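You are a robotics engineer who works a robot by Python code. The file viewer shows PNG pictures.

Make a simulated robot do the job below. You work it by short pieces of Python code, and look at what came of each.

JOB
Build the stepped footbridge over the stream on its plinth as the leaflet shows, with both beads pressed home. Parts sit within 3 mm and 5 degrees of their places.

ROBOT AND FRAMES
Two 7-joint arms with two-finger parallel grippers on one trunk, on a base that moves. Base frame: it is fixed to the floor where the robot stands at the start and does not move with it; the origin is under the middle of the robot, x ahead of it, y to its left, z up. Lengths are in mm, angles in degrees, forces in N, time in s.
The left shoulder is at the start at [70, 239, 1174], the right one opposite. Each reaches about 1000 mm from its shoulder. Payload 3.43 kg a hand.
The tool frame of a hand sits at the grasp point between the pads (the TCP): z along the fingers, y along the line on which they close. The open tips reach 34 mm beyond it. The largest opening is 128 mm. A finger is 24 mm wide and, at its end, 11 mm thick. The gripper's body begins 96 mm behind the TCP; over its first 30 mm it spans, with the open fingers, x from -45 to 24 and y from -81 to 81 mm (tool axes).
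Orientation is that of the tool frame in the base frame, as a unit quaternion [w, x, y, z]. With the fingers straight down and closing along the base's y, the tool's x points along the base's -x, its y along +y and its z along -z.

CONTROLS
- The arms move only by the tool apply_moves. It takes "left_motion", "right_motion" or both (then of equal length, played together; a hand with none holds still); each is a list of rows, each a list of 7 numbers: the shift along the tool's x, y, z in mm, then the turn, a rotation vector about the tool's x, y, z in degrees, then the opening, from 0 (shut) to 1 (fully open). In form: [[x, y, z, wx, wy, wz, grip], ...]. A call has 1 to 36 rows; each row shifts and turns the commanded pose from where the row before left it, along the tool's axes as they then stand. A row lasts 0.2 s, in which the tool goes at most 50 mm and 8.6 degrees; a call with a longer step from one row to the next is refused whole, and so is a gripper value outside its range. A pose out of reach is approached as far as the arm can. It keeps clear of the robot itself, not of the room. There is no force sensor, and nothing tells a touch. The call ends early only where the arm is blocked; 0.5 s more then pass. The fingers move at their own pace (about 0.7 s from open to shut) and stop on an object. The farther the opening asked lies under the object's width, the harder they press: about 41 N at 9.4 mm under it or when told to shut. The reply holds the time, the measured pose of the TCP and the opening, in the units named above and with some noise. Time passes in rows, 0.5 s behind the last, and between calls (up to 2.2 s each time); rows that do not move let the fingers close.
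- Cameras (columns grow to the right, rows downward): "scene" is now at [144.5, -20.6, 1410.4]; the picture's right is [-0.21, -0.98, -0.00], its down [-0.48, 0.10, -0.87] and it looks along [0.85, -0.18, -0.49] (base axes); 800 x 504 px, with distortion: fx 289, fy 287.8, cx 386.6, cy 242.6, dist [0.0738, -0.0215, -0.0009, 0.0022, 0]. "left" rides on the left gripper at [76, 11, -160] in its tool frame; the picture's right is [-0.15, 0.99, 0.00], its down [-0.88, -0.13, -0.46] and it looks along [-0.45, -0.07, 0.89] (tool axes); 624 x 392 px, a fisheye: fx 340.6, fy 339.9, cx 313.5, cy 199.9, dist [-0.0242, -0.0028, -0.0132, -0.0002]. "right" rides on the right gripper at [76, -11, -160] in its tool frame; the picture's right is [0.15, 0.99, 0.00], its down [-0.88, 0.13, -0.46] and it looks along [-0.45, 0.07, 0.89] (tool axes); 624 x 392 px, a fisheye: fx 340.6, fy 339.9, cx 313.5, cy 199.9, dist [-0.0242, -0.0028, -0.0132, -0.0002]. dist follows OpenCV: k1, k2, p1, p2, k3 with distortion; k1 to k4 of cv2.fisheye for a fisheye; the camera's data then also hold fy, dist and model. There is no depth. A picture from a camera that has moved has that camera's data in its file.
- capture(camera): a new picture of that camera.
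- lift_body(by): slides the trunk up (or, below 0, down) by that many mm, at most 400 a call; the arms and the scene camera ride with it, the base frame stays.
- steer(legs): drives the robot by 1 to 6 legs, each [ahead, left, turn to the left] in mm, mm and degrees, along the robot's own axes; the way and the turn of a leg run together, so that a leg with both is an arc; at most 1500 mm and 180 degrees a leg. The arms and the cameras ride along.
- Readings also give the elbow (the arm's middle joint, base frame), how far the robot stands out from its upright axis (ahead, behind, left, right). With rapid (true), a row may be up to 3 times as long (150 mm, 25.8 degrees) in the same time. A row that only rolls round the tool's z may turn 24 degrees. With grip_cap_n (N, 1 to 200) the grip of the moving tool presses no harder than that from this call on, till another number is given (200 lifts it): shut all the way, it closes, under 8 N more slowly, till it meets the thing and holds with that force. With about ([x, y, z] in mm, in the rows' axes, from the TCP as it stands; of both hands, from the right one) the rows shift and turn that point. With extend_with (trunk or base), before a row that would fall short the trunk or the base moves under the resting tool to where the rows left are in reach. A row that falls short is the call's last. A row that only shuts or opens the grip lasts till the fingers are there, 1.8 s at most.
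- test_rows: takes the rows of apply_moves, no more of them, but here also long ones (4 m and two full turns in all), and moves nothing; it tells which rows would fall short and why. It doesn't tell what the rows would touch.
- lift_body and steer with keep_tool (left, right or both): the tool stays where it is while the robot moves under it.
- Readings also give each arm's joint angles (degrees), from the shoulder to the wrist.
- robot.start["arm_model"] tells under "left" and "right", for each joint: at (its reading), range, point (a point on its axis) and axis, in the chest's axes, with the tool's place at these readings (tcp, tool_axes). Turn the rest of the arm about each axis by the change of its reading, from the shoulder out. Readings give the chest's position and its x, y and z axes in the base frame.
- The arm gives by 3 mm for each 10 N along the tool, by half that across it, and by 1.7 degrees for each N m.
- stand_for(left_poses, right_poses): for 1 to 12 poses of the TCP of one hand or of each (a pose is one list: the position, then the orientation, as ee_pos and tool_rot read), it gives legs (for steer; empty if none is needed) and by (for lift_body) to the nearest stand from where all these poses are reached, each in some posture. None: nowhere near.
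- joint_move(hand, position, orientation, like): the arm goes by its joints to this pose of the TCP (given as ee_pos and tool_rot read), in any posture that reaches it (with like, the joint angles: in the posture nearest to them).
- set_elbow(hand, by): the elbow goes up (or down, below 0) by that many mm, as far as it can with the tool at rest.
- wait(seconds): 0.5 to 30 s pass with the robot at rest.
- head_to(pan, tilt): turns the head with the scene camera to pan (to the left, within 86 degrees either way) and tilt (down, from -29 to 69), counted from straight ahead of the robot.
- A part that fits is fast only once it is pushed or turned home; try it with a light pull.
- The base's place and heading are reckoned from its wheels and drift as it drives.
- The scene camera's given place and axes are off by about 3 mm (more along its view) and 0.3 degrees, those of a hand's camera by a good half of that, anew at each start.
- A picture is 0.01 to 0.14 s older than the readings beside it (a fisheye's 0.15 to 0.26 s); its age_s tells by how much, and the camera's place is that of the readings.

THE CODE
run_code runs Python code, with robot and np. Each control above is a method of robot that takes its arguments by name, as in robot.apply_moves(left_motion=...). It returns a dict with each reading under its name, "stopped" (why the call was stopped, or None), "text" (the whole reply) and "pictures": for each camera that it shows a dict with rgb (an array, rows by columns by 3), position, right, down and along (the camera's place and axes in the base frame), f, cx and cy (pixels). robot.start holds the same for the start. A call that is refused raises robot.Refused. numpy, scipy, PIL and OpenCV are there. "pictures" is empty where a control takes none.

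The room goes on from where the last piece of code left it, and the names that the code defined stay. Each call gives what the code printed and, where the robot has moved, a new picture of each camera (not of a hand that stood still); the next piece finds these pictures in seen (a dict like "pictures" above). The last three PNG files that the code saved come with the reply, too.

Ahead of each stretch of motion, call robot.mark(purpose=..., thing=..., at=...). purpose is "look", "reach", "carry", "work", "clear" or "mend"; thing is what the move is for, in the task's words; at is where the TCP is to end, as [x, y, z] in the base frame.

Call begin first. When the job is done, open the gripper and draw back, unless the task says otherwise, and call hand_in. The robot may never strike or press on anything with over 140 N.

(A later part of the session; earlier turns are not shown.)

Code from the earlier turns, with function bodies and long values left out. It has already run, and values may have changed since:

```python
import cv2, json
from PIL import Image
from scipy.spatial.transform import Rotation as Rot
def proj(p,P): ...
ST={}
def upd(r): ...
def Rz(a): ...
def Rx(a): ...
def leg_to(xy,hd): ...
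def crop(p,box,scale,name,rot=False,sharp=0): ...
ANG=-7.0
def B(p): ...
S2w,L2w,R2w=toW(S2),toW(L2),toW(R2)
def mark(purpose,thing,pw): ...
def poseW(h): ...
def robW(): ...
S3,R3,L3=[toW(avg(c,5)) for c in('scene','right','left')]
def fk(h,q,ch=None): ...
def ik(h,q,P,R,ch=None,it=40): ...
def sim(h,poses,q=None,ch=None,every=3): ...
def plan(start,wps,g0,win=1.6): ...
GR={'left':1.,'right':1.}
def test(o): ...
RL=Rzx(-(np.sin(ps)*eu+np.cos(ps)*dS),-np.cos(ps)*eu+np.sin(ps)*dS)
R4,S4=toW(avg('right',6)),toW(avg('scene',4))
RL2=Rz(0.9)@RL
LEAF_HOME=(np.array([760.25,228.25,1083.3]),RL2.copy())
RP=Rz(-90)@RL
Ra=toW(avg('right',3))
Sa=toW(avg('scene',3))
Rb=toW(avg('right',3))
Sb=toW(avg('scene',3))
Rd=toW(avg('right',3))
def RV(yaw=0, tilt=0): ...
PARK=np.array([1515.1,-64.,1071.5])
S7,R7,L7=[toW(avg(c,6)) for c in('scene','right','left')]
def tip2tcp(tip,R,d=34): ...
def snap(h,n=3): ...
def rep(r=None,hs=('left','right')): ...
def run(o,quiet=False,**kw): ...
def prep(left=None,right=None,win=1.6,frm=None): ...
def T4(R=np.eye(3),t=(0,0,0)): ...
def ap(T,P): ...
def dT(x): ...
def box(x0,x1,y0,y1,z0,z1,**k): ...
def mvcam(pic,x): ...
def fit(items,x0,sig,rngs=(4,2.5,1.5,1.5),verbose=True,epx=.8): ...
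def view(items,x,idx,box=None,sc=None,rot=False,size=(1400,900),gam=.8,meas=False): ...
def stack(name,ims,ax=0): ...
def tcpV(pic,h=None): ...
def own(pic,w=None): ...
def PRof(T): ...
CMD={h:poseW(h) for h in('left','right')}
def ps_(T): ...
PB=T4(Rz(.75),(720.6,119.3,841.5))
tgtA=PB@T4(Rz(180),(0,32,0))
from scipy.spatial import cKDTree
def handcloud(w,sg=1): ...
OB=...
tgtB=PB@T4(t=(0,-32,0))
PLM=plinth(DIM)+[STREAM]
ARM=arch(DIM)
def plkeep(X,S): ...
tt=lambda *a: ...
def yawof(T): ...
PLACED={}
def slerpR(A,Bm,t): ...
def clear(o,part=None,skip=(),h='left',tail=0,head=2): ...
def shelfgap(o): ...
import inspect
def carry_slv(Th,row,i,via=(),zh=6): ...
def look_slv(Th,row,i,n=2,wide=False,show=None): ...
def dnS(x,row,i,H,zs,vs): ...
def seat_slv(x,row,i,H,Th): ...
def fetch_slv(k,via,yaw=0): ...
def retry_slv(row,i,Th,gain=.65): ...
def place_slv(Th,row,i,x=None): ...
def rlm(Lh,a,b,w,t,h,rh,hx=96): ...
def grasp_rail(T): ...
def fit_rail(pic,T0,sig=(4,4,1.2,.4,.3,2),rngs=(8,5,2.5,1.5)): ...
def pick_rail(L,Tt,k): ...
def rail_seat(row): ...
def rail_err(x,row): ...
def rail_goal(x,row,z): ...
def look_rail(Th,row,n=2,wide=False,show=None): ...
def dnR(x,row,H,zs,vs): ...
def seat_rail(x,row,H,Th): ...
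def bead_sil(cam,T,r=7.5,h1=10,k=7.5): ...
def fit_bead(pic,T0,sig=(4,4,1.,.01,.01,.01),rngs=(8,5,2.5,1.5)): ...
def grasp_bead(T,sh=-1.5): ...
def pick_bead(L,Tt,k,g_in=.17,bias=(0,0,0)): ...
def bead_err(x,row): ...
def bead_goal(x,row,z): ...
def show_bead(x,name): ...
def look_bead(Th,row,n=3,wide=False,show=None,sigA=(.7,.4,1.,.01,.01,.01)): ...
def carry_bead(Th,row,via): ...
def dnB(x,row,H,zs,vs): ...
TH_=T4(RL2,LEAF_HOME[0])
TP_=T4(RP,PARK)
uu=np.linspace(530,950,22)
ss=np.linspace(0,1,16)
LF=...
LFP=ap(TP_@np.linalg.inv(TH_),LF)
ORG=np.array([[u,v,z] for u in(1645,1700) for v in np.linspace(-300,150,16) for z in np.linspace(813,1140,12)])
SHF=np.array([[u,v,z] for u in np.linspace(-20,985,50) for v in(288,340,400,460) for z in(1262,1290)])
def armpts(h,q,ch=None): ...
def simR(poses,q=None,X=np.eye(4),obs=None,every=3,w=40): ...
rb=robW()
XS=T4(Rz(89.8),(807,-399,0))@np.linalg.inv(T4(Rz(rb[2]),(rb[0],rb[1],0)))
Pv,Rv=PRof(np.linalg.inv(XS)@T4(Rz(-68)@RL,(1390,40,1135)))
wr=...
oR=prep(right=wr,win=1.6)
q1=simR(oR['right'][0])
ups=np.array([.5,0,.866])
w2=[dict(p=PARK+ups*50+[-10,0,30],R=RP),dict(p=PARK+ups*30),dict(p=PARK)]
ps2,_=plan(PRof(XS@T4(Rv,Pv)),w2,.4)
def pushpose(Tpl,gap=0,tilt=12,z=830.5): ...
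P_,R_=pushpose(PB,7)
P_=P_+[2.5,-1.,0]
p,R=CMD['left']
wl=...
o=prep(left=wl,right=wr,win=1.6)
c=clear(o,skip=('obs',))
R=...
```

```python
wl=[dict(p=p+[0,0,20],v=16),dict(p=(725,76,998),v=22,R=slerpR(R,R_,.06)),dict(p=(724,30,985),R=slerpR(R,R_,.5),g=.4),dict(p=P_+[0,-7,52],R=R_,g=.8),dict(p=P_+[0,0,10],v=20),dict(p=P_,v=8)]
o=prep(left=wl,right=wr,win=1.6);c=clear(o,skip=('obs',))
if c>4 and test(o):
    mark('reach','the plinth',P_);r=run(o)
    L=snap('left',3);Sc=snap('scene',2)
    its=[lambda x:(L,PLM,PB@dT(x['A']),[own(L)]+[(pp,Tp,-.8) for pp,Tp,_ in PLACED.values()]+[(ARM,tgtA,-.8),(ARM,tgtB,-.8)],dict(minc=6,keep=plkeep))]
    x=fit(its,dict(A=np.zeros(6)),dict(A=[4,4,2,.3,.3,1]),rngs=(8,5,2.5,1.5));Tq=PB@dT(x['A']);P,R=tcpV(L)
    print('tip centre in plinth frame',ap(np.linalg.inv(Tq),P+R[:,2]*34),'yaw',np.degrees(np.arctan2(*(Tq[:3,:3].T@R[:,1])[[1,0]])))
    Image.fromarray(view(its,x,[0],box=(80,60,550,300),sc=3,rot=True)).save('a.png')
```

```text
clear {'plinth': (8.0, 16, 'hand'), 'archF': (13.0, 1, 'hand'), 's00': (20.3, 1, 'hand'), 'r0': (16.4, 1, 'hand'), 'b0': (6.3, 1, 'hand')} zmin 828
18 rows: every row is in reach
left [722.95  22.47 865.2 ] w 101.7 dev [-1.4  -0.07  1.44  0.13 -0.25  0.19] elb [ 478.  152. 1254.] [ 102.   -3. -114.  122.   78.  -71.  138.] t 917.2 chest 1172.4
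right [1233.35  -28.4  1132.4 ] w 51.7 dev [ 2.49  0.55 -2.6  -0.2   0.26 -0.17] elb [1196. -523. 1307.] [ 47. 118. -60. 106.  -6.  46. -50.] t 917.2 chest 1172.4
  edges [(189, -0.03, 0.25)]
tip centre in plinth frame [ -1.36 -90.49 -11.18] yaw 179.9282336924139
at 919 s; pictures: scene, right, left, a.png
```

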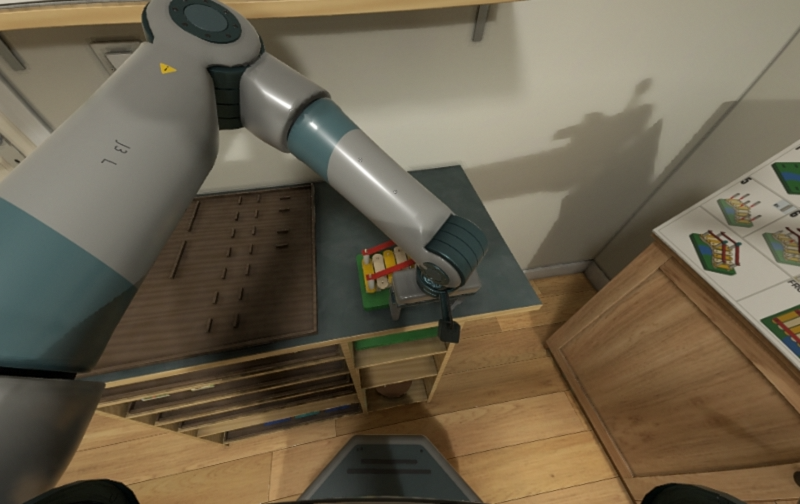

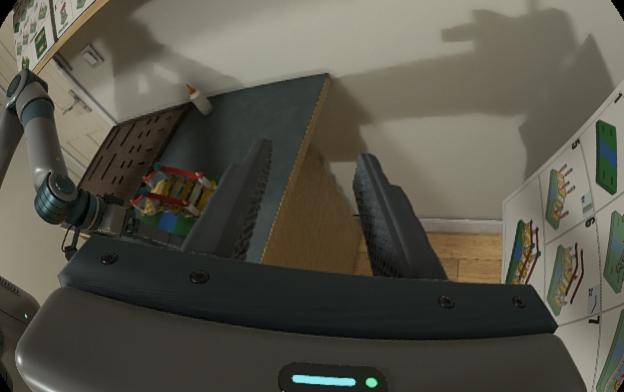

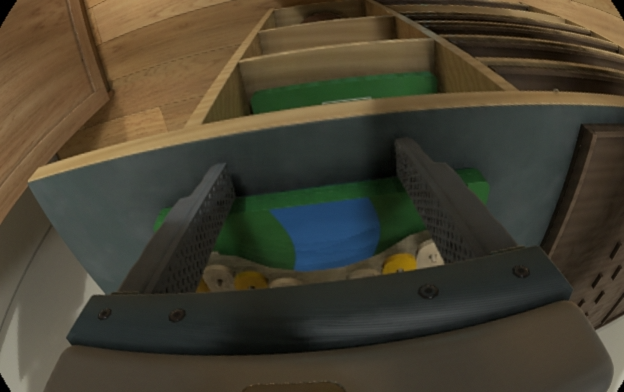

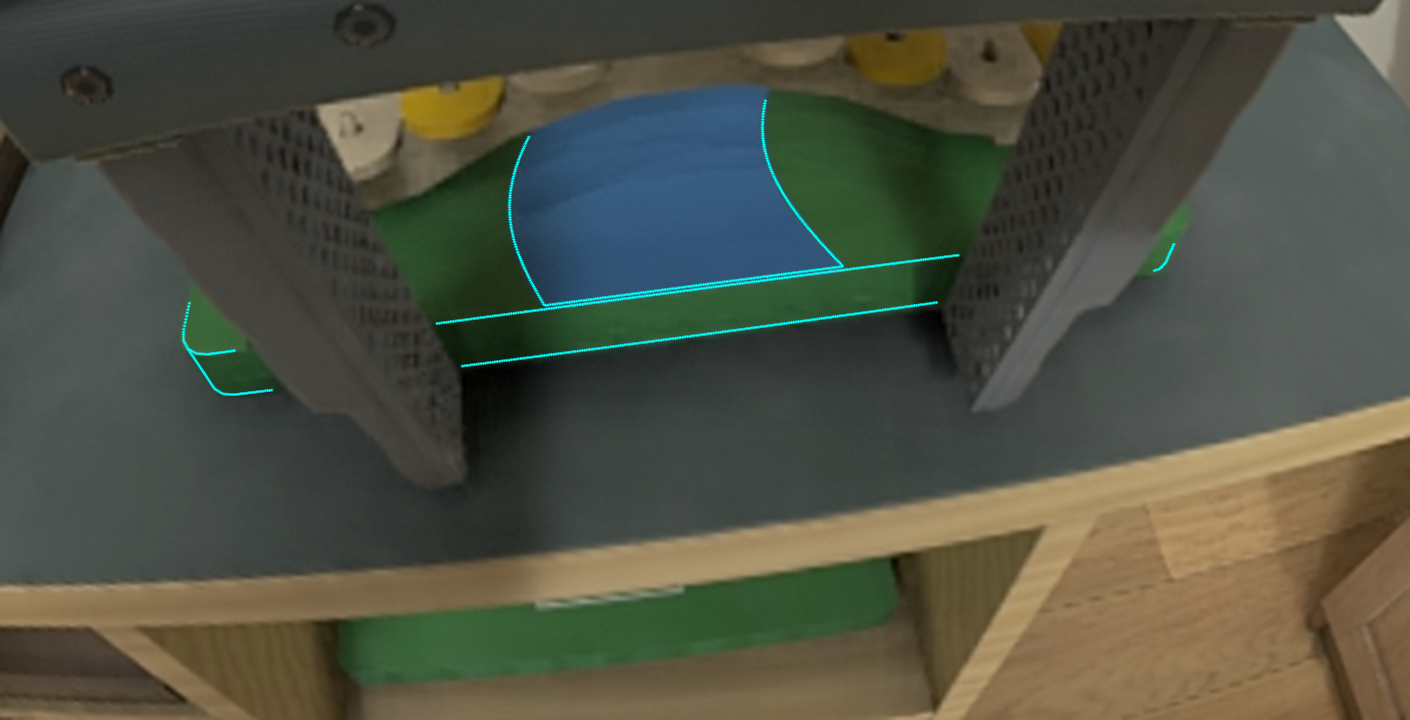

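```python
c0,c1=PB[:3,3],np.array([790.5,388.5,841.5]);OFP=np.array([2.5,.5,0])
def plat(s): return T4(Rz(.75+(-7.35)*min(1,s/.45)),c0+(c1-c0)*s)
def pw(s,v,gap=0):
    P,R=pushpose(plat(s),gap);return dict(p=P+OFP,R=R,v=v)
def fit_pl(L,T0):
    D=T0@np.linalg.inv(PB)
    its=[lambda x:(L,PLM,T0@dT(x['A']),[own(L)]+[(pp,D@Tp,-.8) for pp,Tp,_ in PLACED.values()]+[(ARM,D@tgtA,-.8),(ARM,D@tgtB,-.8)],dict(minc=6,keep=plkeep))]
    x=fit(its,dict(A=np.zeros(6)),dict(A=[6,5,2,.3,.3,2]),rngs=(12,8,5,2.5,1.5));Tq=T0@dT(x['A']);P,R=tcpV(L)
    print('plinth',ps_(Tq),'tip centre',ap(np.linalg.inv(Tq),P+R[:,2]*34));Image.fromarray(view(its,x,[0],box=(80,60,550,300),sc=3,rot=True)).save('a.png');return Tq
full=prep(left=[pw(0,5,-3),pw(.2,11),pw(.45,16),pw(.95,16),pw(1,7)],win=1.4);sim('left',full['left'][0]);print(shelfgap(full).min());test(full)
o=prep(left=[pw(0,5,-3),pw(.2,11)],win=1.2);mark('work','the plinth with the bridge',pw(1,1)['p']);run(o)
L=snap('left',2);Tq=fit_pl(L,plat(.2));print(ps_(plat(.2)))
```

```text
0 [724.  23. 864.] q [ 102.   -3. -114.  121.   79.  -71.  136.] e 0.1 elb [ 480.  147. 1251.] wr [ 725.  -26. 1095.]
3 [724.  34. 864.] q [ 102.   -2. -114.  120.   79.  -70.  134.] e 0.0 elb [ 474.  149. 1251.] wr [ 725.  -15. 1095.]
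6 [730.  65. 864.] q [ 102.   -0. -115.  116.   80.  -69.  127.] e 0.2 elb [ 462.  152. 1251.] wr [ 728.   16. 1095.]
9 [736. 102. 864.] q [ 102.    1. -115.  111.   81.  -67.  118.] e 0.0 elb [ 450.  155. 1250.] wr [ 733.   53. 1095.]
12 [744. 148. 864.] q [ 101.    3. -116.  104.   83.  -66.  107.] e 0.0 elb [ 441.  158. 1245.] wr [ 738.   99. 1095.]
15 [755. 193. 864.] q [ 100.    3. -116.   96.   85.  -65.   98.] e 0.0 elb [ 443.  159. 1237.] wr [ 749.  144. 1095.]
18 [767. 238. 864.] q [  99.    1. -115.   86.   88.  -65.   89.] e 0.0 elb [ 450.  159. 1225.] wr [ 761.  190. 1095.]
21 [778. 283. 864.] q [  97.   -0. -114.   75.   91.  -66.   80.] e 0.0 elb [ 465.  157. 1211.] wr [ 773.  234. 1095.]
24 [783. 301. 864.] q [  96.   -1. -114.   71.   92.  -66.   76.] e 0.0 elb [ 472.  156. 1204.] wr [ 777.  252. 1095.]
131.0
24 rows: every row is in reach
left [733.75  81.43 865.3 ] w 101.7 dev [ 0.56 -3.53  1.54 -0.43 -0.17  0.12] elb [ 455.  155. 1251.] [ 103.    1. -115.  115.   81.  -68.  123.] t 923.9 chest 1172.8
  edges [(217, 0.04, 0.28)]
plinth [725.26 170.4  841.9   -0.03   0.01  -1.88] tip centre [ 11.3  -82.3  -11.27]
[734.58 173.14 841.5    0.     0.    -2.52]
at 925 s; pictures: scene, left, a.png
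```

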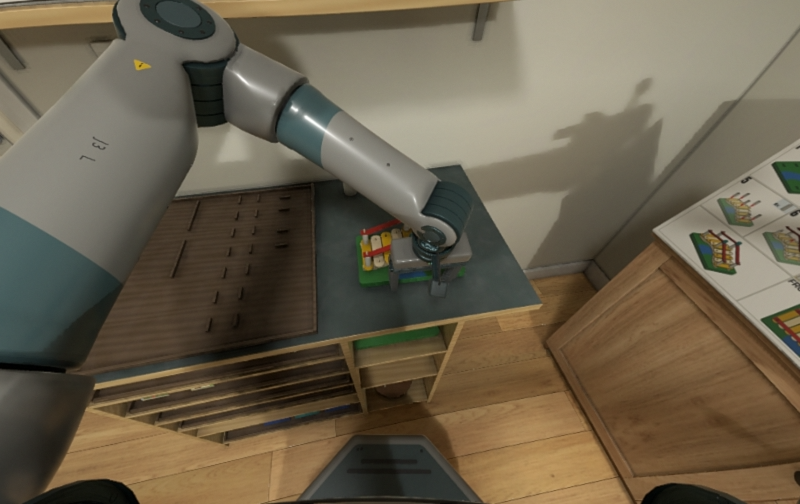

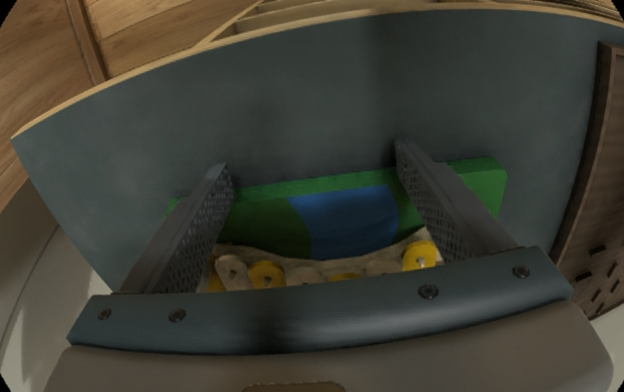

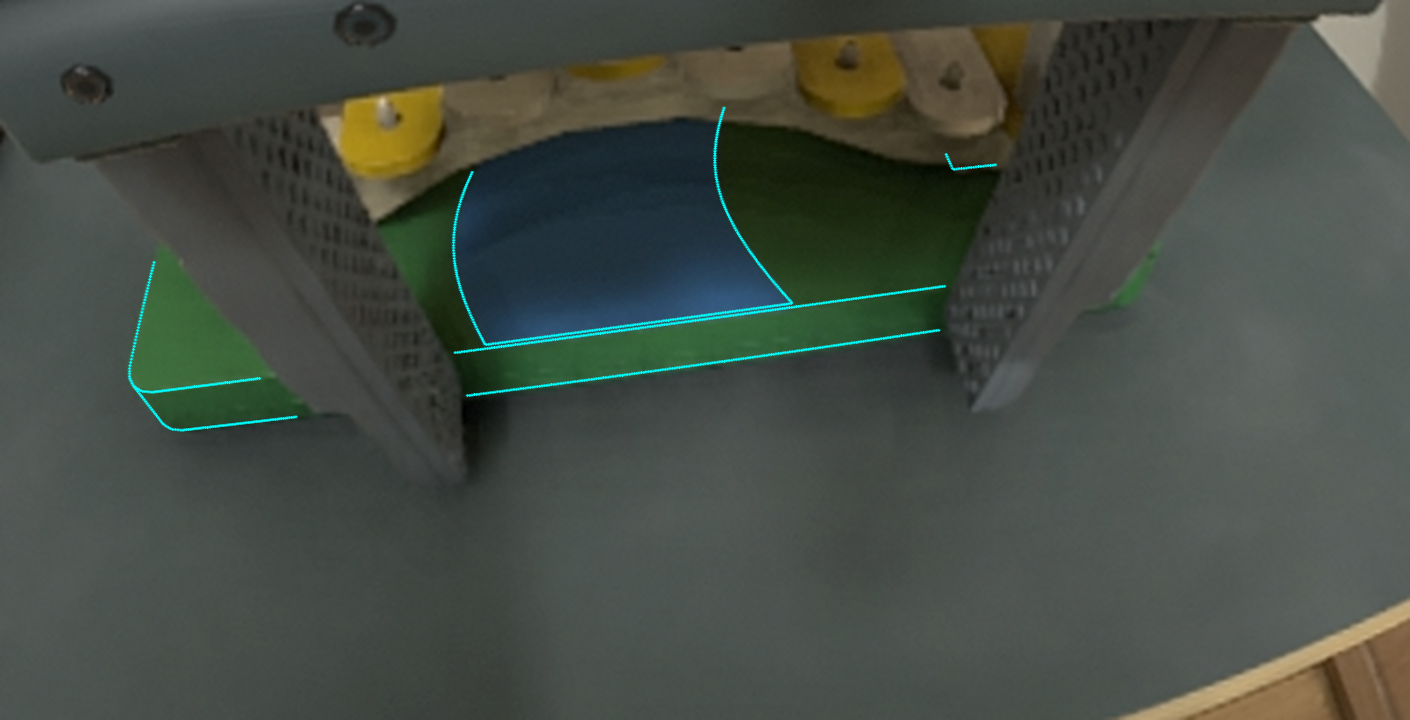

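```python
def carpath(T0,psi,endv=388.5,l1=50,l2=45,xoff=(11,6)):
    c=T0[:3,3].copy();p0=-yawof(T0);Lt=(endv-c[1])/np.cos(np.radians(psi*.85));out=[]
    for s in np.arange(1,Lt+.5,1.):
        ps=np.interp(s,[0,l1,Lt-l2,Lt],[p0,psi,psi,6.6]);c=c+[np.sin(np.radians(ps)),np.cos(np.radians(ps)),0];out.append((T4(Rz(-ps),np.r_[c[:2],841.5]),np.interp(s,[0,Lt],xoff)))
    return out
for psi in(18,19,20,21): print(psi,ps_(carpath(Tq,psi)[-1][0]))
Pm,Rm=pushpose(Tq@tt(11.3,0,0));OF2=CMD['left'][0]-Pm;OF2[2]=0;print(OF2)
def pwp(T,xo,v): P,R=pushpose(T@tt(xo,0,0));return dict(p=P+OF2,R=R,v=v)
cp=carpath(Tq,19.5);n1=150
o=prep(left=[pwp(*cp[k],13) for k in range(9,n1,10)],win=1.2);sim('left',o['left'][0])
if test(o): run(o);L=snap('left',2);Tq=fit_pl(L,cp[n1-1][0]);print(ps_(cp[n1-1][0]))
```

```text
18 [783.98 387.96 841.5    0.     0.    -6.63]
19 [787.27 387.99 841.5    0.     0.    -6.62]
20 [790.58 387.95 841.5    0.     0.    -6.62]
21 [793.93 387.85 841.5    0.     0.    -6.64]
[-0.46  3.65  0.  ]
0 [733.  85. 864.] q [ 102.    1. -115.  114.   80.  -68.  122.] e 0.1 elb [ 456.  154. 1252.] wr [ 731.   36. 1095.]
3 [721. 112. 864.] q [ 103.    4. -117.  113.   79.  -65.  109.] e 0.0 elb [ 429.  159. 1254.] wr [ 711.   63. 1095.]
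6 [717. 146. 864.] q [ 102.    7. -117.  110.   80.  -62.   95.] e 0.2 elb [ 408.  162. 1253.] wr [ 701.  100. 1095.]
9 [729. 181. 864.] q [ 102.    7. -117.  103.   83.  -61.   88.] e 0.2 elb [ 411.  163. 1247.] wr [ 712.  135. 1095.]
12 [740. 215. 864.] q [ 101.    6. -117.   96.   86.  -61.   82.] e 0.2 elb [ 418.  163. 1239.] wr [ 723.  169. 1095.]
14 [745. 231. 864.] q [ 100.    5. -117.   92.   87.  -61.   78.] e 0.0 elb [ 422.  163. 1235.] wr [ 729.  185. 1095.]
14 rows: every row is in reach
left [742.55 228.8  864.4 ] w 101.7 dev [-2.65 -2.17  0.64 -0.46  0.32  0.48] elb [ 417.  167. 1236.] [ 101.    6. -116.   94.   88.  -62.   79.] t 930.6 chest 1170.6
  edges [(254, 0.04, 0.26)]
plinth [765.91 314.36 843.28  -0.05   0.02 -18.91] tip centre [  7.89 -81.46 -12.53]
[768.03 313.57 841.5    0.     0.   -19.5 ]
at 931 s; pictures: scene, left, a.png
```

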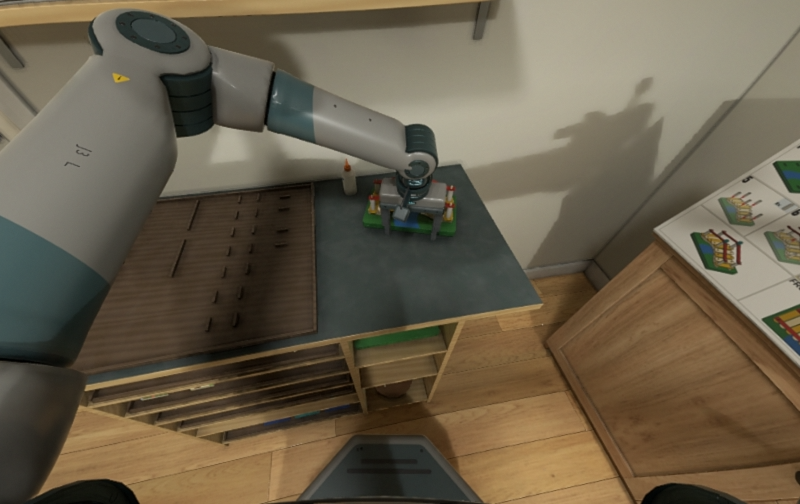

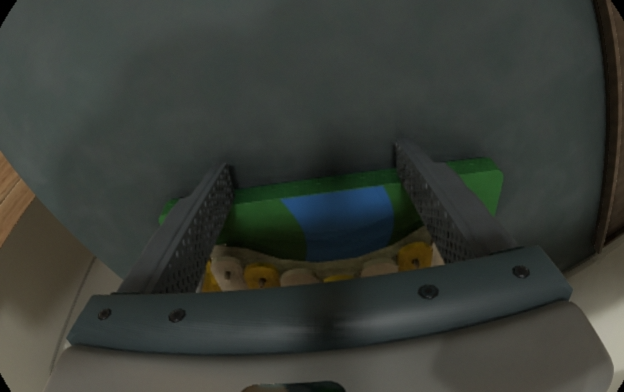

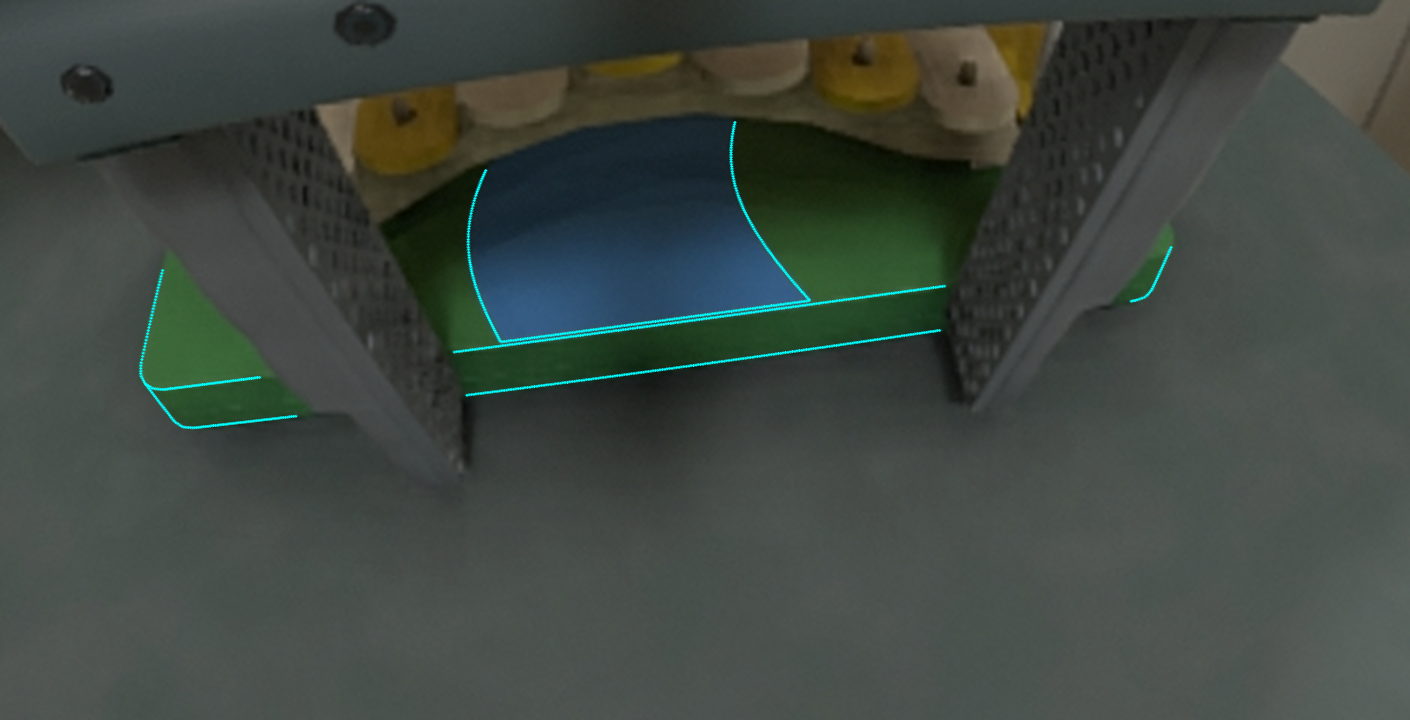

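```python
ks=list(range(n1+9,len(cp)-4,10))+[len(cp)-1]
o=prep(left=[pwp(cp[k][0],cp[k][1]+1,12 if k<len(cp)-12 else 7) for k in ks],win=1.2);print(shelfgap(o).min())
if test(o): run(o);L=snap('left',2);Tq=fit_pl(L,cp[-1][0]);print(ps_(cp[-1][0]))
```

```text
128.0
10 rows: every row is in reach
left [784.1  299.89 865.8 ] w 101.7 dev [-1.17 -3.25  2.04 -0.55 -0.   -0.36] elb [ 473.  158. 1208.] [  97.   -1. -114.   72.   93.  -66.   76.] t 936.7 chest 1170.5
  edges [(227, 0.05, 0.2)]
plinth [787.45 388.17 843.4   -0.03   0.07  -6.77] tip centre [  9.29 -81.72 -11.96]
[788.98 388.47 841.5    0.     0.    -6.6 ]
at 937 s; pictures: scene, left, a.png
```

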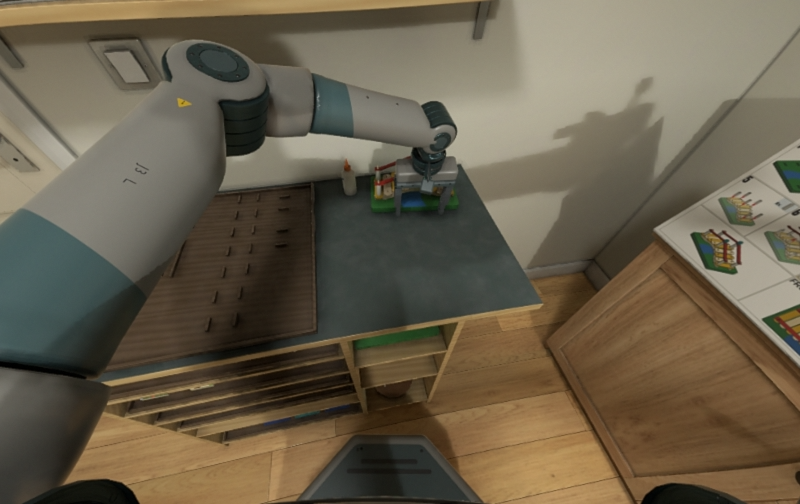

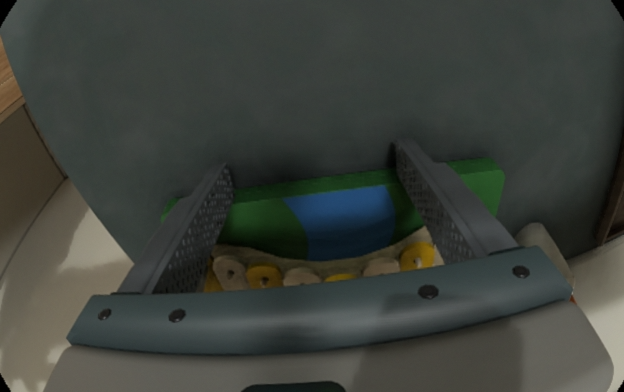

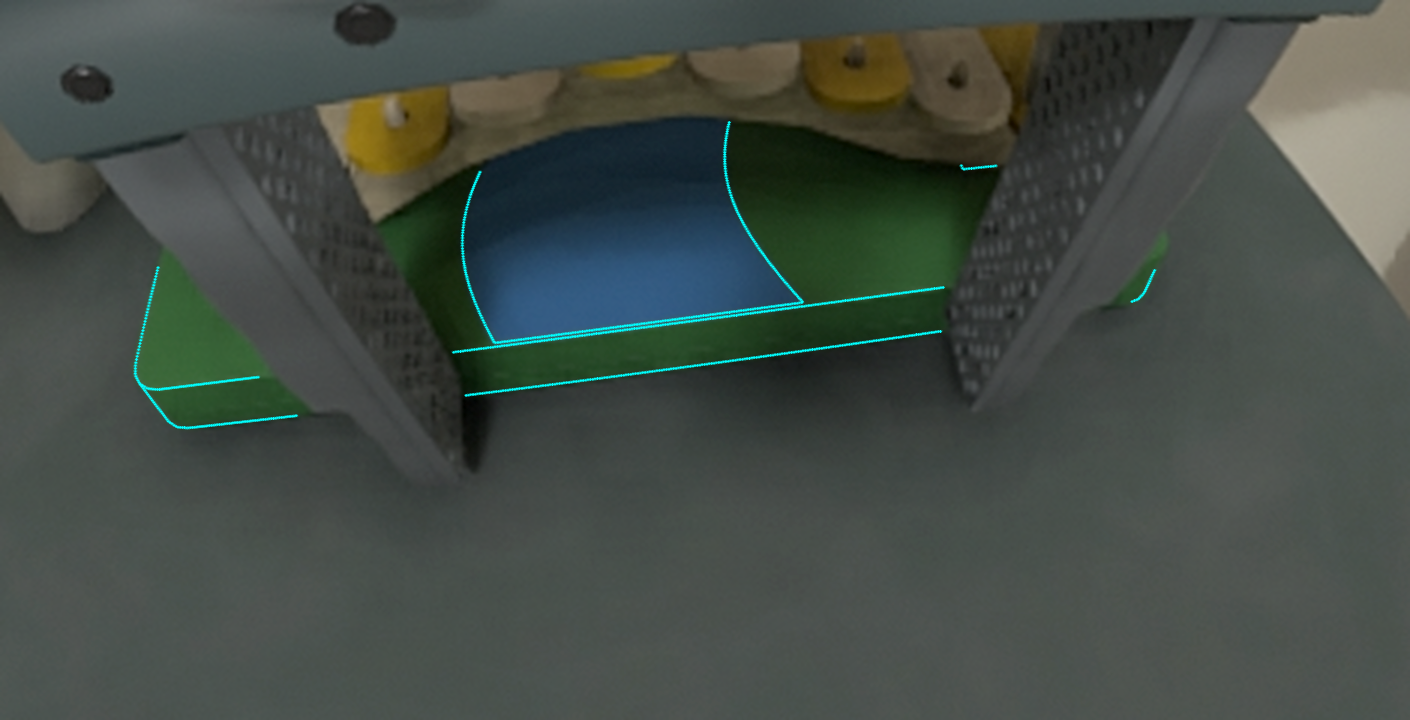

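```python
PBH=T4(Rz(yawof(Tq)),np.r_[Tq[:2,3],841.5]);DH=PBH@np.linalg.inv(PB)
for k in list(OB):
    if k in('plinth','archB','archF') or k in PLACED: OB[k]=ap(DH,OB[k])
OB.pop('obs',None)
p,R=CMD['left'];Rr_=RV(-12,6)
w=[dict(p=p+[-3,-22,4],v=14),dict(p=(745,235,915),v=34),dict(p=(500,185,985),R=Rr_),dict(p=(245,172,1000),g=1)]
o=prep(left=w,win=1.6);sim('left',o['left'][0],every=4);c=clear(o,skip=('plinth',))
if c>5 and test(o): mark('clear','the plinth with the bridge',w[-1]['p']);run(o)
Sc=snap('scene',4);crop(Sc,(335,140,485,230),9,'a.png',False,.5);
```

```text
0 [785. 303. 864.] q [  96.   -2. -115.   70.   93.  -66.   76.] e 0.1 elb [ 476.  154. 1206.] wr [ 780.  254. 1095.]
4 [759. 252. 897.] q [ 102.    3. -114.   86.   92.  -66.   86.] e 0.0 elb [ 441.  157. 1248.] wr [ 753.  204. 1128.]
8 [621. 210. 950.] q [ 110.   21. -115.  109.   94.  -68.   85.] e 0.0 elb [ 299.  148. 1300.] wr [ 616.  173. 1183.]
12 [461. 183. 987.] q [ 117.   44. -117.  123.   97.  -72.   72.] e 0.0 elb [ 138.   83. 1310.] wr [ 456.  159. 1222.]
16 [293. 174. 997.] q [ 124.   68. -121.  125.   96.  -80.   51.] e 0.0 elb [   5.  -33. 1262.] wr [ 288.  150. 1232.]
18 [ 245.  172. 1000.] q [ 127.   75. -122.  123.   95.  -84.   44.] e 0.0 elb [ -20.  -69. 1241.] wr [ 240.  148. 1235.]
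  clear {} zmin 828
18 rows: every row is in reach
left [ 242.53  172.95 1000.7 ] w 126.6 dev [-2.47  0.95  0.7  -0.   -0.06 -0.15] elb [ -23.  -70. 1237.] [ 125.   76. -120.  124.   95.  -84.   44.] t 944.7 chest 1173.5
at 946 s; pictures: scene, left, a.png
```

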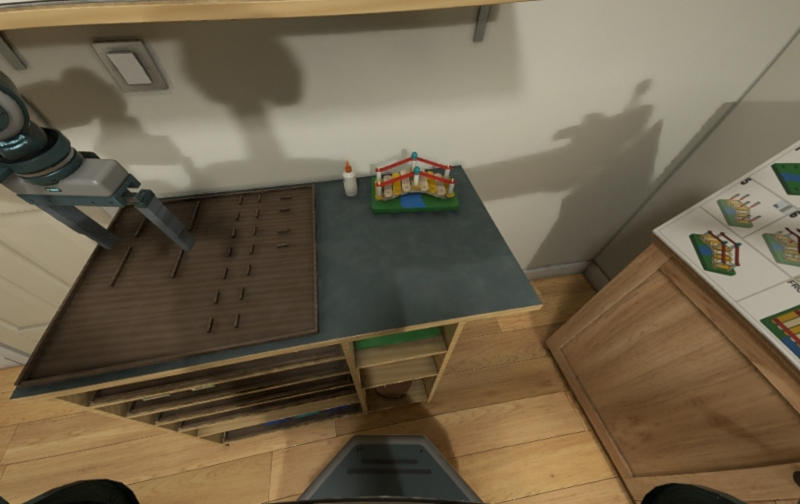

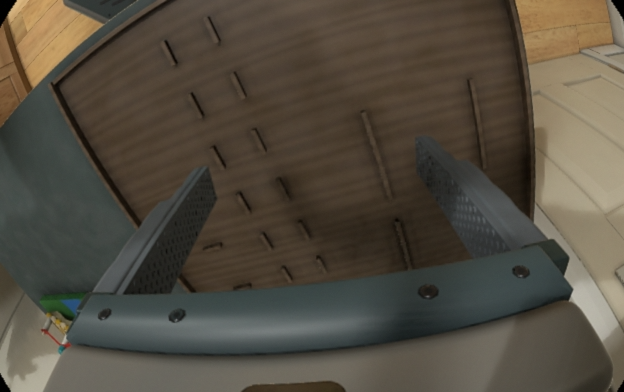

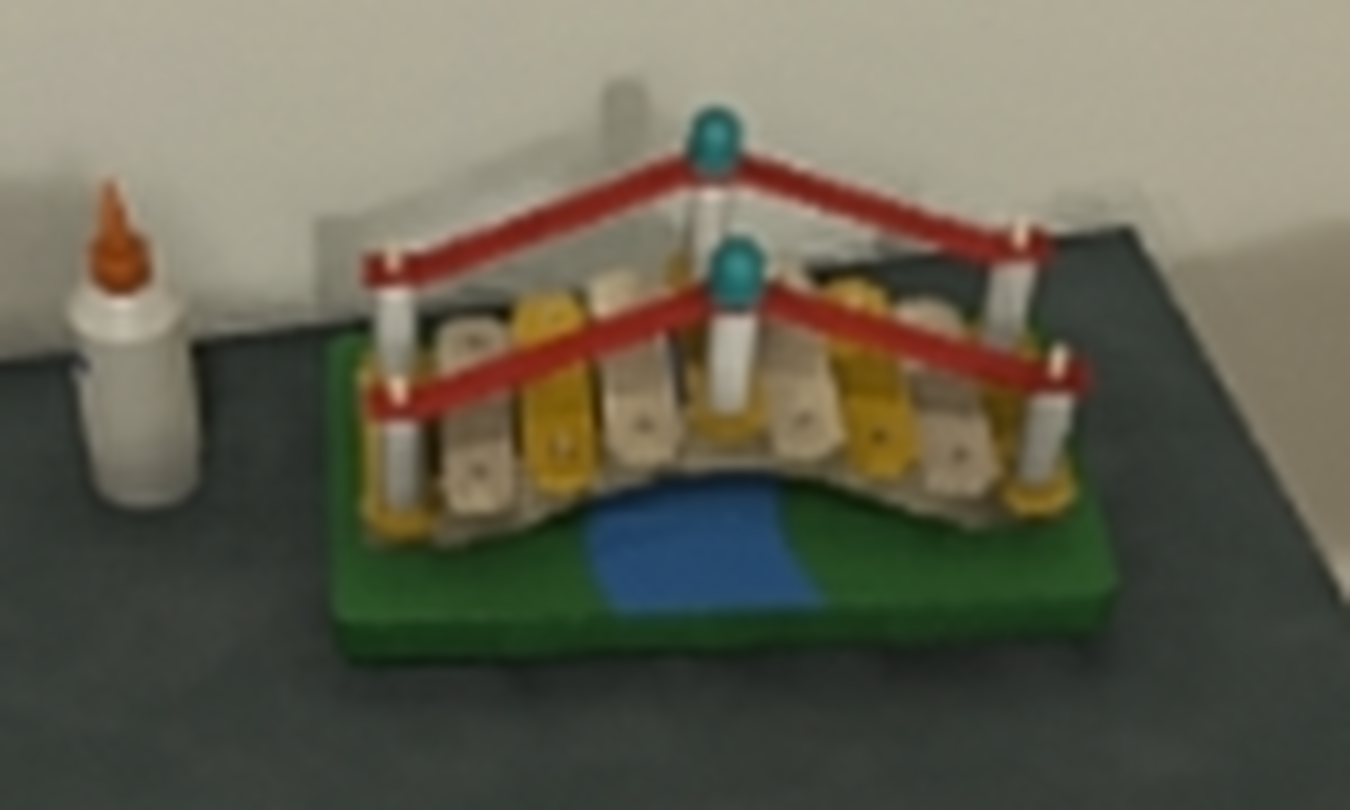

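```python
al=Sa['along'];pan=np.degrees(np.arctan2(al[1],al[0]))-89.8;tilt=np.degrees(np.arcsin(-al[2]));print(pan,tilt)
leg=leg_to(B([807,-399,0]),89.8+ANG);print(leg)
mark('reach','the leaflet',PARK);r=upd(robot.steer(legs=[leg]));rep(r);print(robW())
r=upd(robot.head_to(pan=round(pan),tilt=round(tilt)))
CMD={h:poseW(h) for h in('left','right')}
Sc=snap('scene',3);R=snap('right',3)
def ov(p_,X,sc=1.5,c=(255,0,0)):
    im=cv2.resize(p_['rgb'],None,fx=sc,fy=sc)
    X=X[(X-p_['position'])@p_['along']>20]
    for a in (proj(p_,X)+.5)*sc-.5:
        if np.abs(a).max()<5000: cv2.circle(im,tuple(int(round(b)) for b in a),1,c,-1)
    return im
EDG=np.array([[u,74+151*s,825.5+261.5*s] for u in np.linspace(530,950,43) for s in(0,1)]+[[u,74+151*s,825.5+261.5*s] for u in(530,950) for s in np.linspace(0,1,31)]);EP=ap(TP_@np.linalg.inv(TH_),EDG)
stack('a.png',[ov(Sc,EP,1.2),ov(R,EP,1.5)],1)
```

```text
-35.01754777885885 42.14429227053209
[-15.642924718511278, -227.2942910062164, 9.700000000000003]
left [ 379.33   72.17 1002.1 ] w 126.6 dev [134.33 -99.83   2.1    0.02   0.01   9.58] elb [ 155. -212. 1238.] [ 125.   76. -120.  124.   95.  -84.   44.] t 948.7 chest 1173.6
right [1388.41   39.7  1132.5 ] w 51.7 dev [157.55  68.66  -2.5   -0.12   0.23   9.77] elb [1434. -446. 1311.] [ 47. 118. -60. 106.  -6.  46. -50.] t 948.7 chest 1173.6
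[ 801.8  -401.48   90.  ]
at 952 s; pictures: scene, right, left, a.png
```

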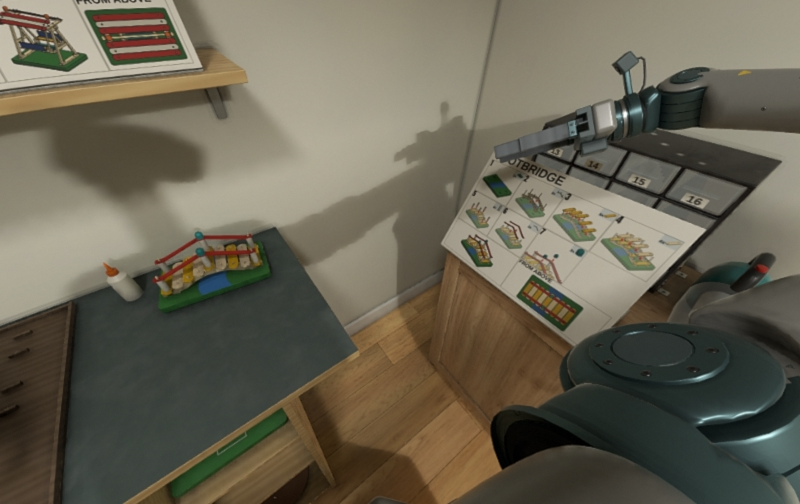

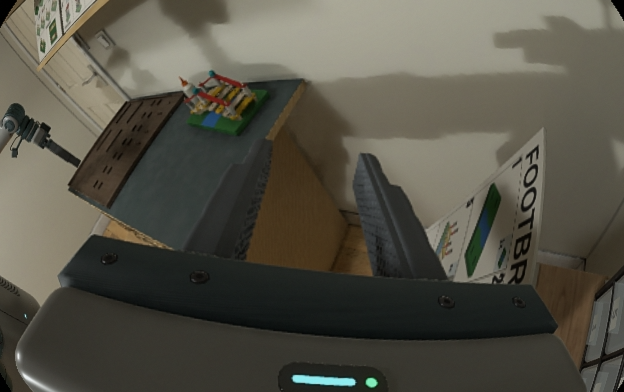

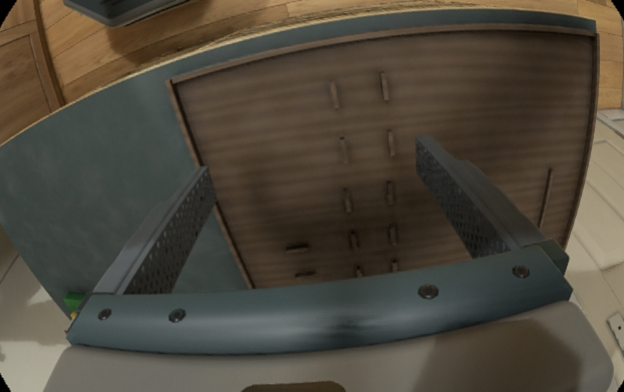

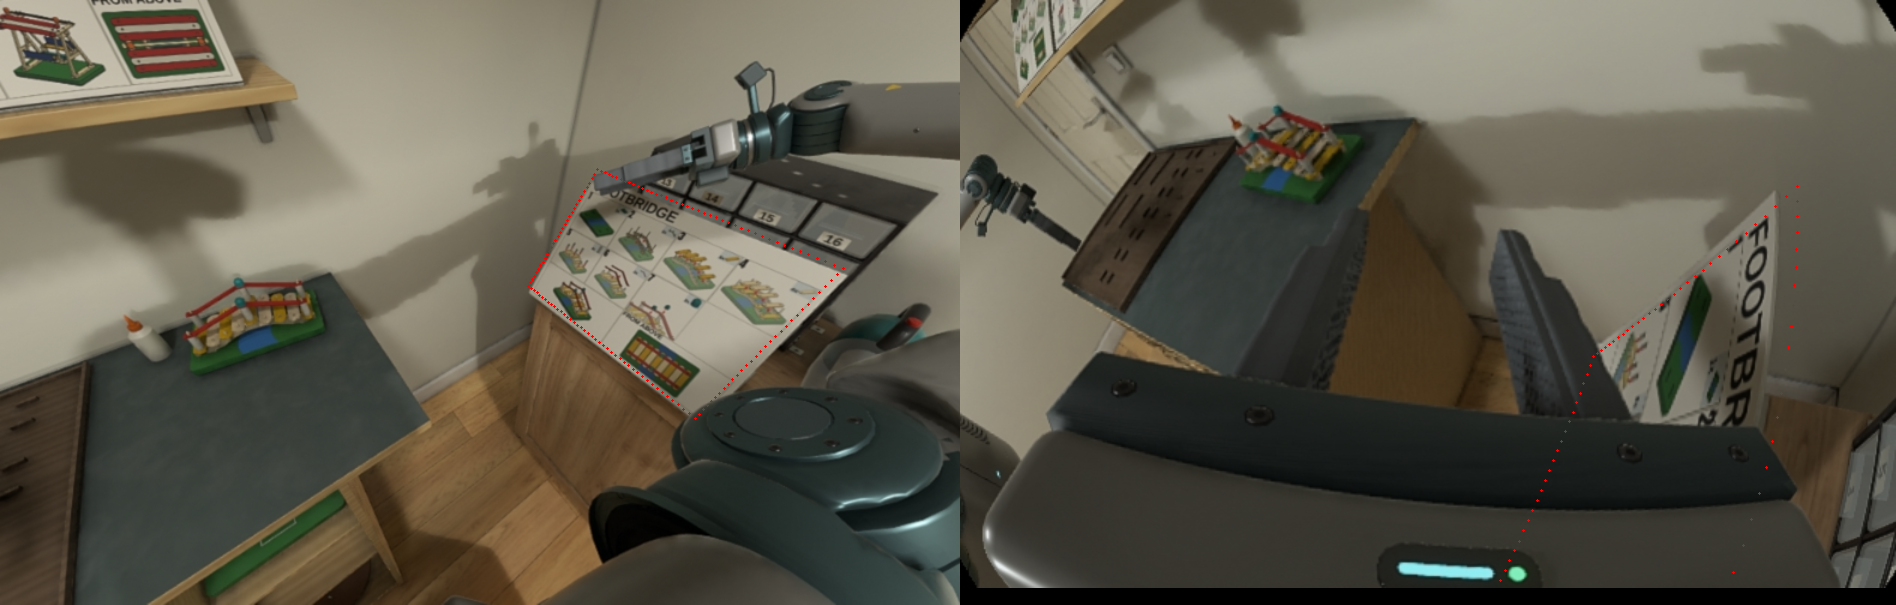

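```python
FL=T4(Rx(60))
def lfm(wd,ht): return [box(-wd/2,wd/2,-ht,0,-3,0,F=FL)]
opL=dict(minc=10)
TL0=tt(740,225,1087)
def lkeep(*a,**k): return True
x0=dict(sh=np.array([420.,302]),H=np.zeros(6),N=np.zeros(6));sg=dict(sh=[6,6],H=[8,8,5,1.5,.5,2],N=[15,15,4,1.5,.5,3]);TN0=TP_@np.linalg.inv(TH_)@TL0@tt(0,-10,-3)
its=[]
for j,(p_,k,T_) in enumerate([(S3,'H',TL0),(R4,'H',TL0),(R3,'H',TL0),(S2w,'H',TL0),(Sc,'N',TN0),(R,'N',TN0)]):
    x0['c%d'%j]=np.zeros(6);sg['c%d'%j]=[3,3,3,.3,.3,.3] if p_['rgb'].shape[1]==800 else [1.5,1.5,1.5,.2,.2,.2]
    if j==3: sg['c3']=[8,8,3,.3,.3,.8]
    its.append(lambda x,p_=p_,k=k,T_=T_,j=j:(mvcam(p_,x['c%d'%j]),lfm(*x['sh']),T_@dT(x[k]),[own(p_)] if 'h' in p_ and 'w' in p_ else [],opL))
x=fit(its,x0,sg,rngs=(14,9,6,4,2.5));TLH=TL0@dT(x['H']);TLN=TN0@dT(x['N']);print(x['sh'],ps_(TLH),ps_(TLN),x['sd']['N'],x['c4'],x['c5']);xl=x
ims=[cv2.resize(view(its,x,[j]),(620,390)) for j in range(6)];Image.fromarray(np.vstack([np.hstack(ims[:3]),np.hstack(ims[3:])])).save('a.png')
Gn=TLN@np.linalg.inv(TLH)@TH_;print('grasp now',Gn[:3,3],Rot.from_matrix(RP.T@Gn[:3,:3]).as_rotvec(degrees=True))
its=[lambda x,p_=p_:(p_,PLM,PBH@dT(x['A']),[(pp,DH@Tp,-.8) for pp,Tp,_ in PLACED.values()]+[(ARM,DH@tgtA,-.8),(ARM,DH@tgtB,-.8)],dict(minc=6,keep=plkeep)) for p_ in(Sc,R)]
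for it in its:
    x=fit([it],dict(A=np.zeros(6)),dict(A=[8,8,1.5,.2,.2,1]),rngs=(6,4,2.5,1.5));print('plinth',ps_(PBH@dT(x['A'])),'was',ps_(PBH))
```

```text
edges [(424, 0.0, 0.07), (356, -0.18, 0.55), (219, 0.0, 0.13), (442, -0.01, 0.12), (345, 0.01, 0.1), (179, 0.04, 0.49)]
[418.39 299.13] [ 738.99  225.26 1087.12   -0.06   -0.07    0.7 ] [1500.58  -57.89 1065.84   -0.89   -0.23  -89.57] [2.48 1.48 2.56 0.26 0.24 0.19] [-1.83 -3.22 -0.12 -0.02  0.35 -0.14] [ 0.47  0.95  0.92 -0.01 -0.18 -0.02]
grasp now [1503.41  -79.17 1062.04] [ 0.82 -0.45  0.49]
  edges [(121, 0.09, 0.22)]
plinth [787.79 381.75 841.06   0.01  -0.01  -6.89] was [787.45 388.17 841.5    0.     0.    -6.77]
  edges [(87, 0.03, 0.26)]
plinth [782.89 396.25 842.19  -0.     0.03  -6.96] was [787.45 388.17 841.5    0.     0.    -6.77]
at 952 s; pictures: a.png
```

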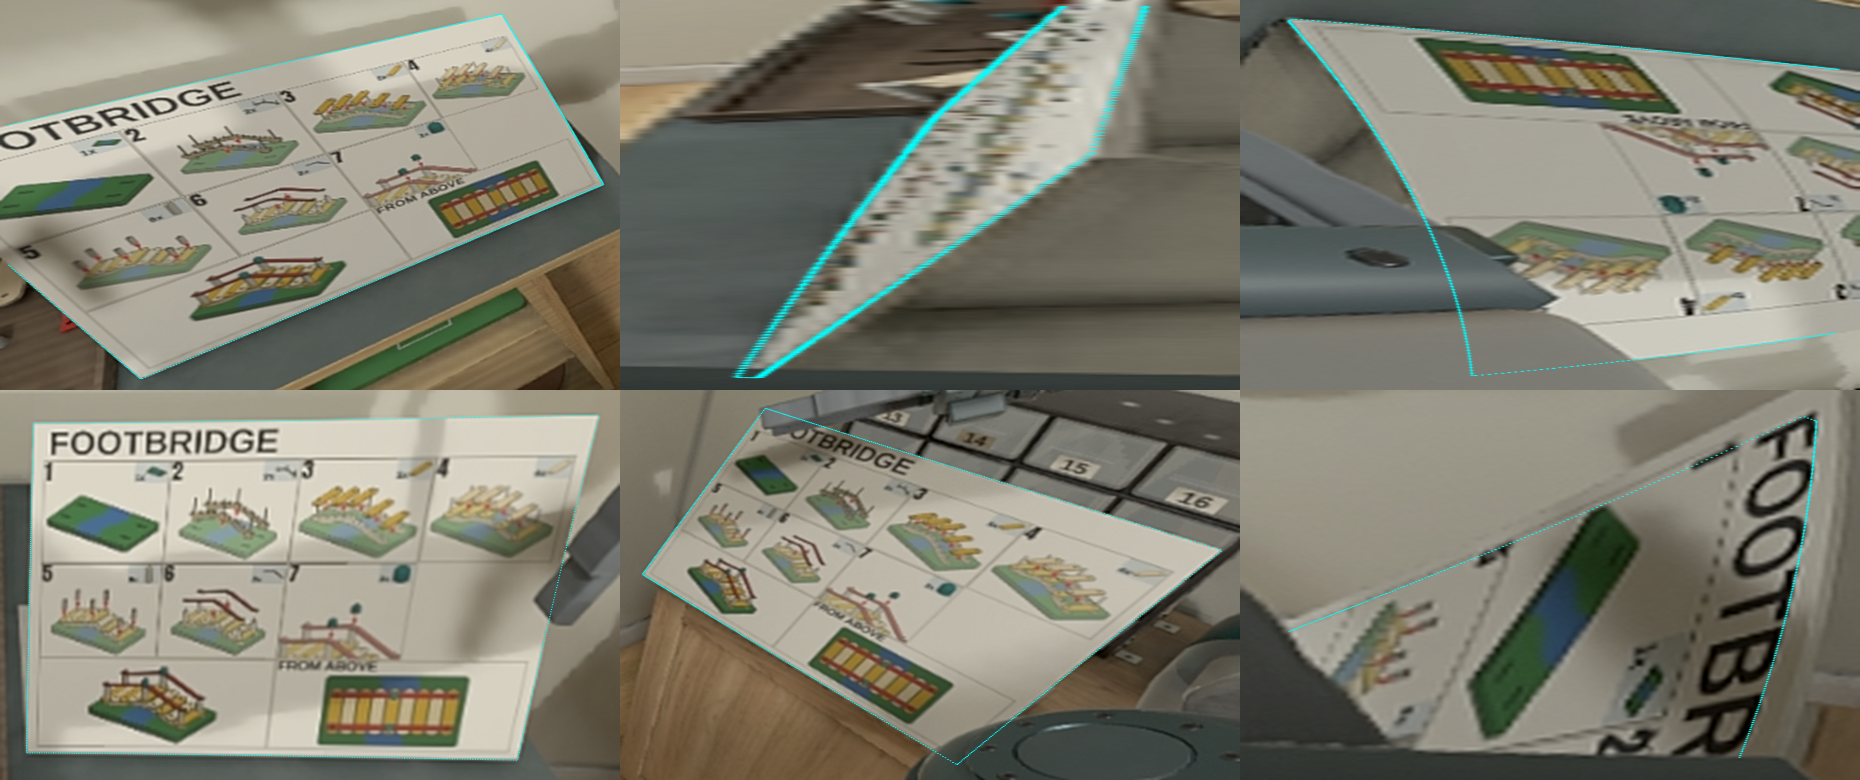

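```python
stack('b.png',[crop(R,(505,110,565,170),8,None,False,.5),crop(Sc,(680,205,720,245),12,None,False,.5),crop(Sc,(425,220,465,260),12,None,False,.5)],1)
Rm=R.copy();im=R.get('rgbf',R['rgb']).astype(np.float32);k=np.ones((9,9),np.uint8)
Rm['rgbf']=cv2.morphologyEx(im,cv2.MORPH_CLOSE,k);Rm['rgb']=Rm['rgbf'].astype(np.uint8)
for k_ in list(Rm):
    if k_ not in('rgb','rgbf','f','cx','cy','fy','dist','model','right','down','along','position','tcp','w','h','q','he','age_s'): Rm.pop(k_)
from scipy.optimize import least_squares
cn=lambda T,sx,t:ap(T@FL,[sx*209.5,-t*299.5,0])
def res(v):
    T=TN0@dT(v[:6]);s=mvcam(Sc,v[6:12]);r=mvcam(R,v[12:18])
    return np.r_[(proj(r,cn(T,-1,0))-[544.3,127.3])/1,(proj(s,cn(T,1,0))-[707,228])/1,(proj(s,cn(T,-1,1))-[441,243.5])/1,v[:6]/[15,15,6,.5,.3,2],v[6:12]/[3,3,3,.3,.3,.3],v[12:]/[2,2,2,.3,.3,.3]]
s=least_squares(res,np.zeros(18));TN1=TN0@dT(s.x[:6]);print(ps_(TN1),res(s.x)[:6])
its=[lambda x:(mvcam(Sc,x['c0']),lfm(419,299.5),TN1@dT(x['N']),[],dict(minc=8)),lambda x:(mvcam(R,x['c1']),lfm(419,299.5),TN1@dT(x['N']),[own(R)],dict(minc=5))]
x=fit(its,dict(N=np.zeros(6),c0=s.x[6:12],c1=s.x[12:]),dict(N=[5,5,4,.5,.3,1],c0=[3,3,3,.3,.3,.3],c1=[2,2,2,.3,.3,.3]),rngs=(2.5,2,1.5));TLN=TN1@dT(x['N']);print(ps_(TLN),x['sd']['N'],x['c0'],x['c1'])
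stack('a.png',[view(its,x,[0],box=(420,130,730,370),sc=3),view(its,x,[1],box=(400,100,580,300),sc=3.6)],1)
Gn=TLN@np.linalg.inv(TLH)@TH_;print('grasp now',Gn[:3,3],Rot.from_matrix(RP.T@Gn[:3,:3]).as_rotvec(degrees=True))
```

```text
[1506.64  -48.6  1073.07    0.06   -0.07  -89.31] [-0.07  0.18 -0.03 -0.01 -0.21 -0.67]
  edges [(345, 0.01, 0.08), (225, -0.04, 0.32)]
[1504.49  -48.68 1073.61    0.12   -0.1   -89.4 ] [2.44 1.67 2.3  0.26 0.2  0.22] [ 1.4   1.82  1.13  0.19 -0.22  0.16] [-0.36 -0.7  -0.73  0.    0.14 -0.08]
grasp now [1507.46  -69.95 1069.81] [ 0.5  -0.43 -0.5 ]
at 952 s; pictures: b.png, a.png
```

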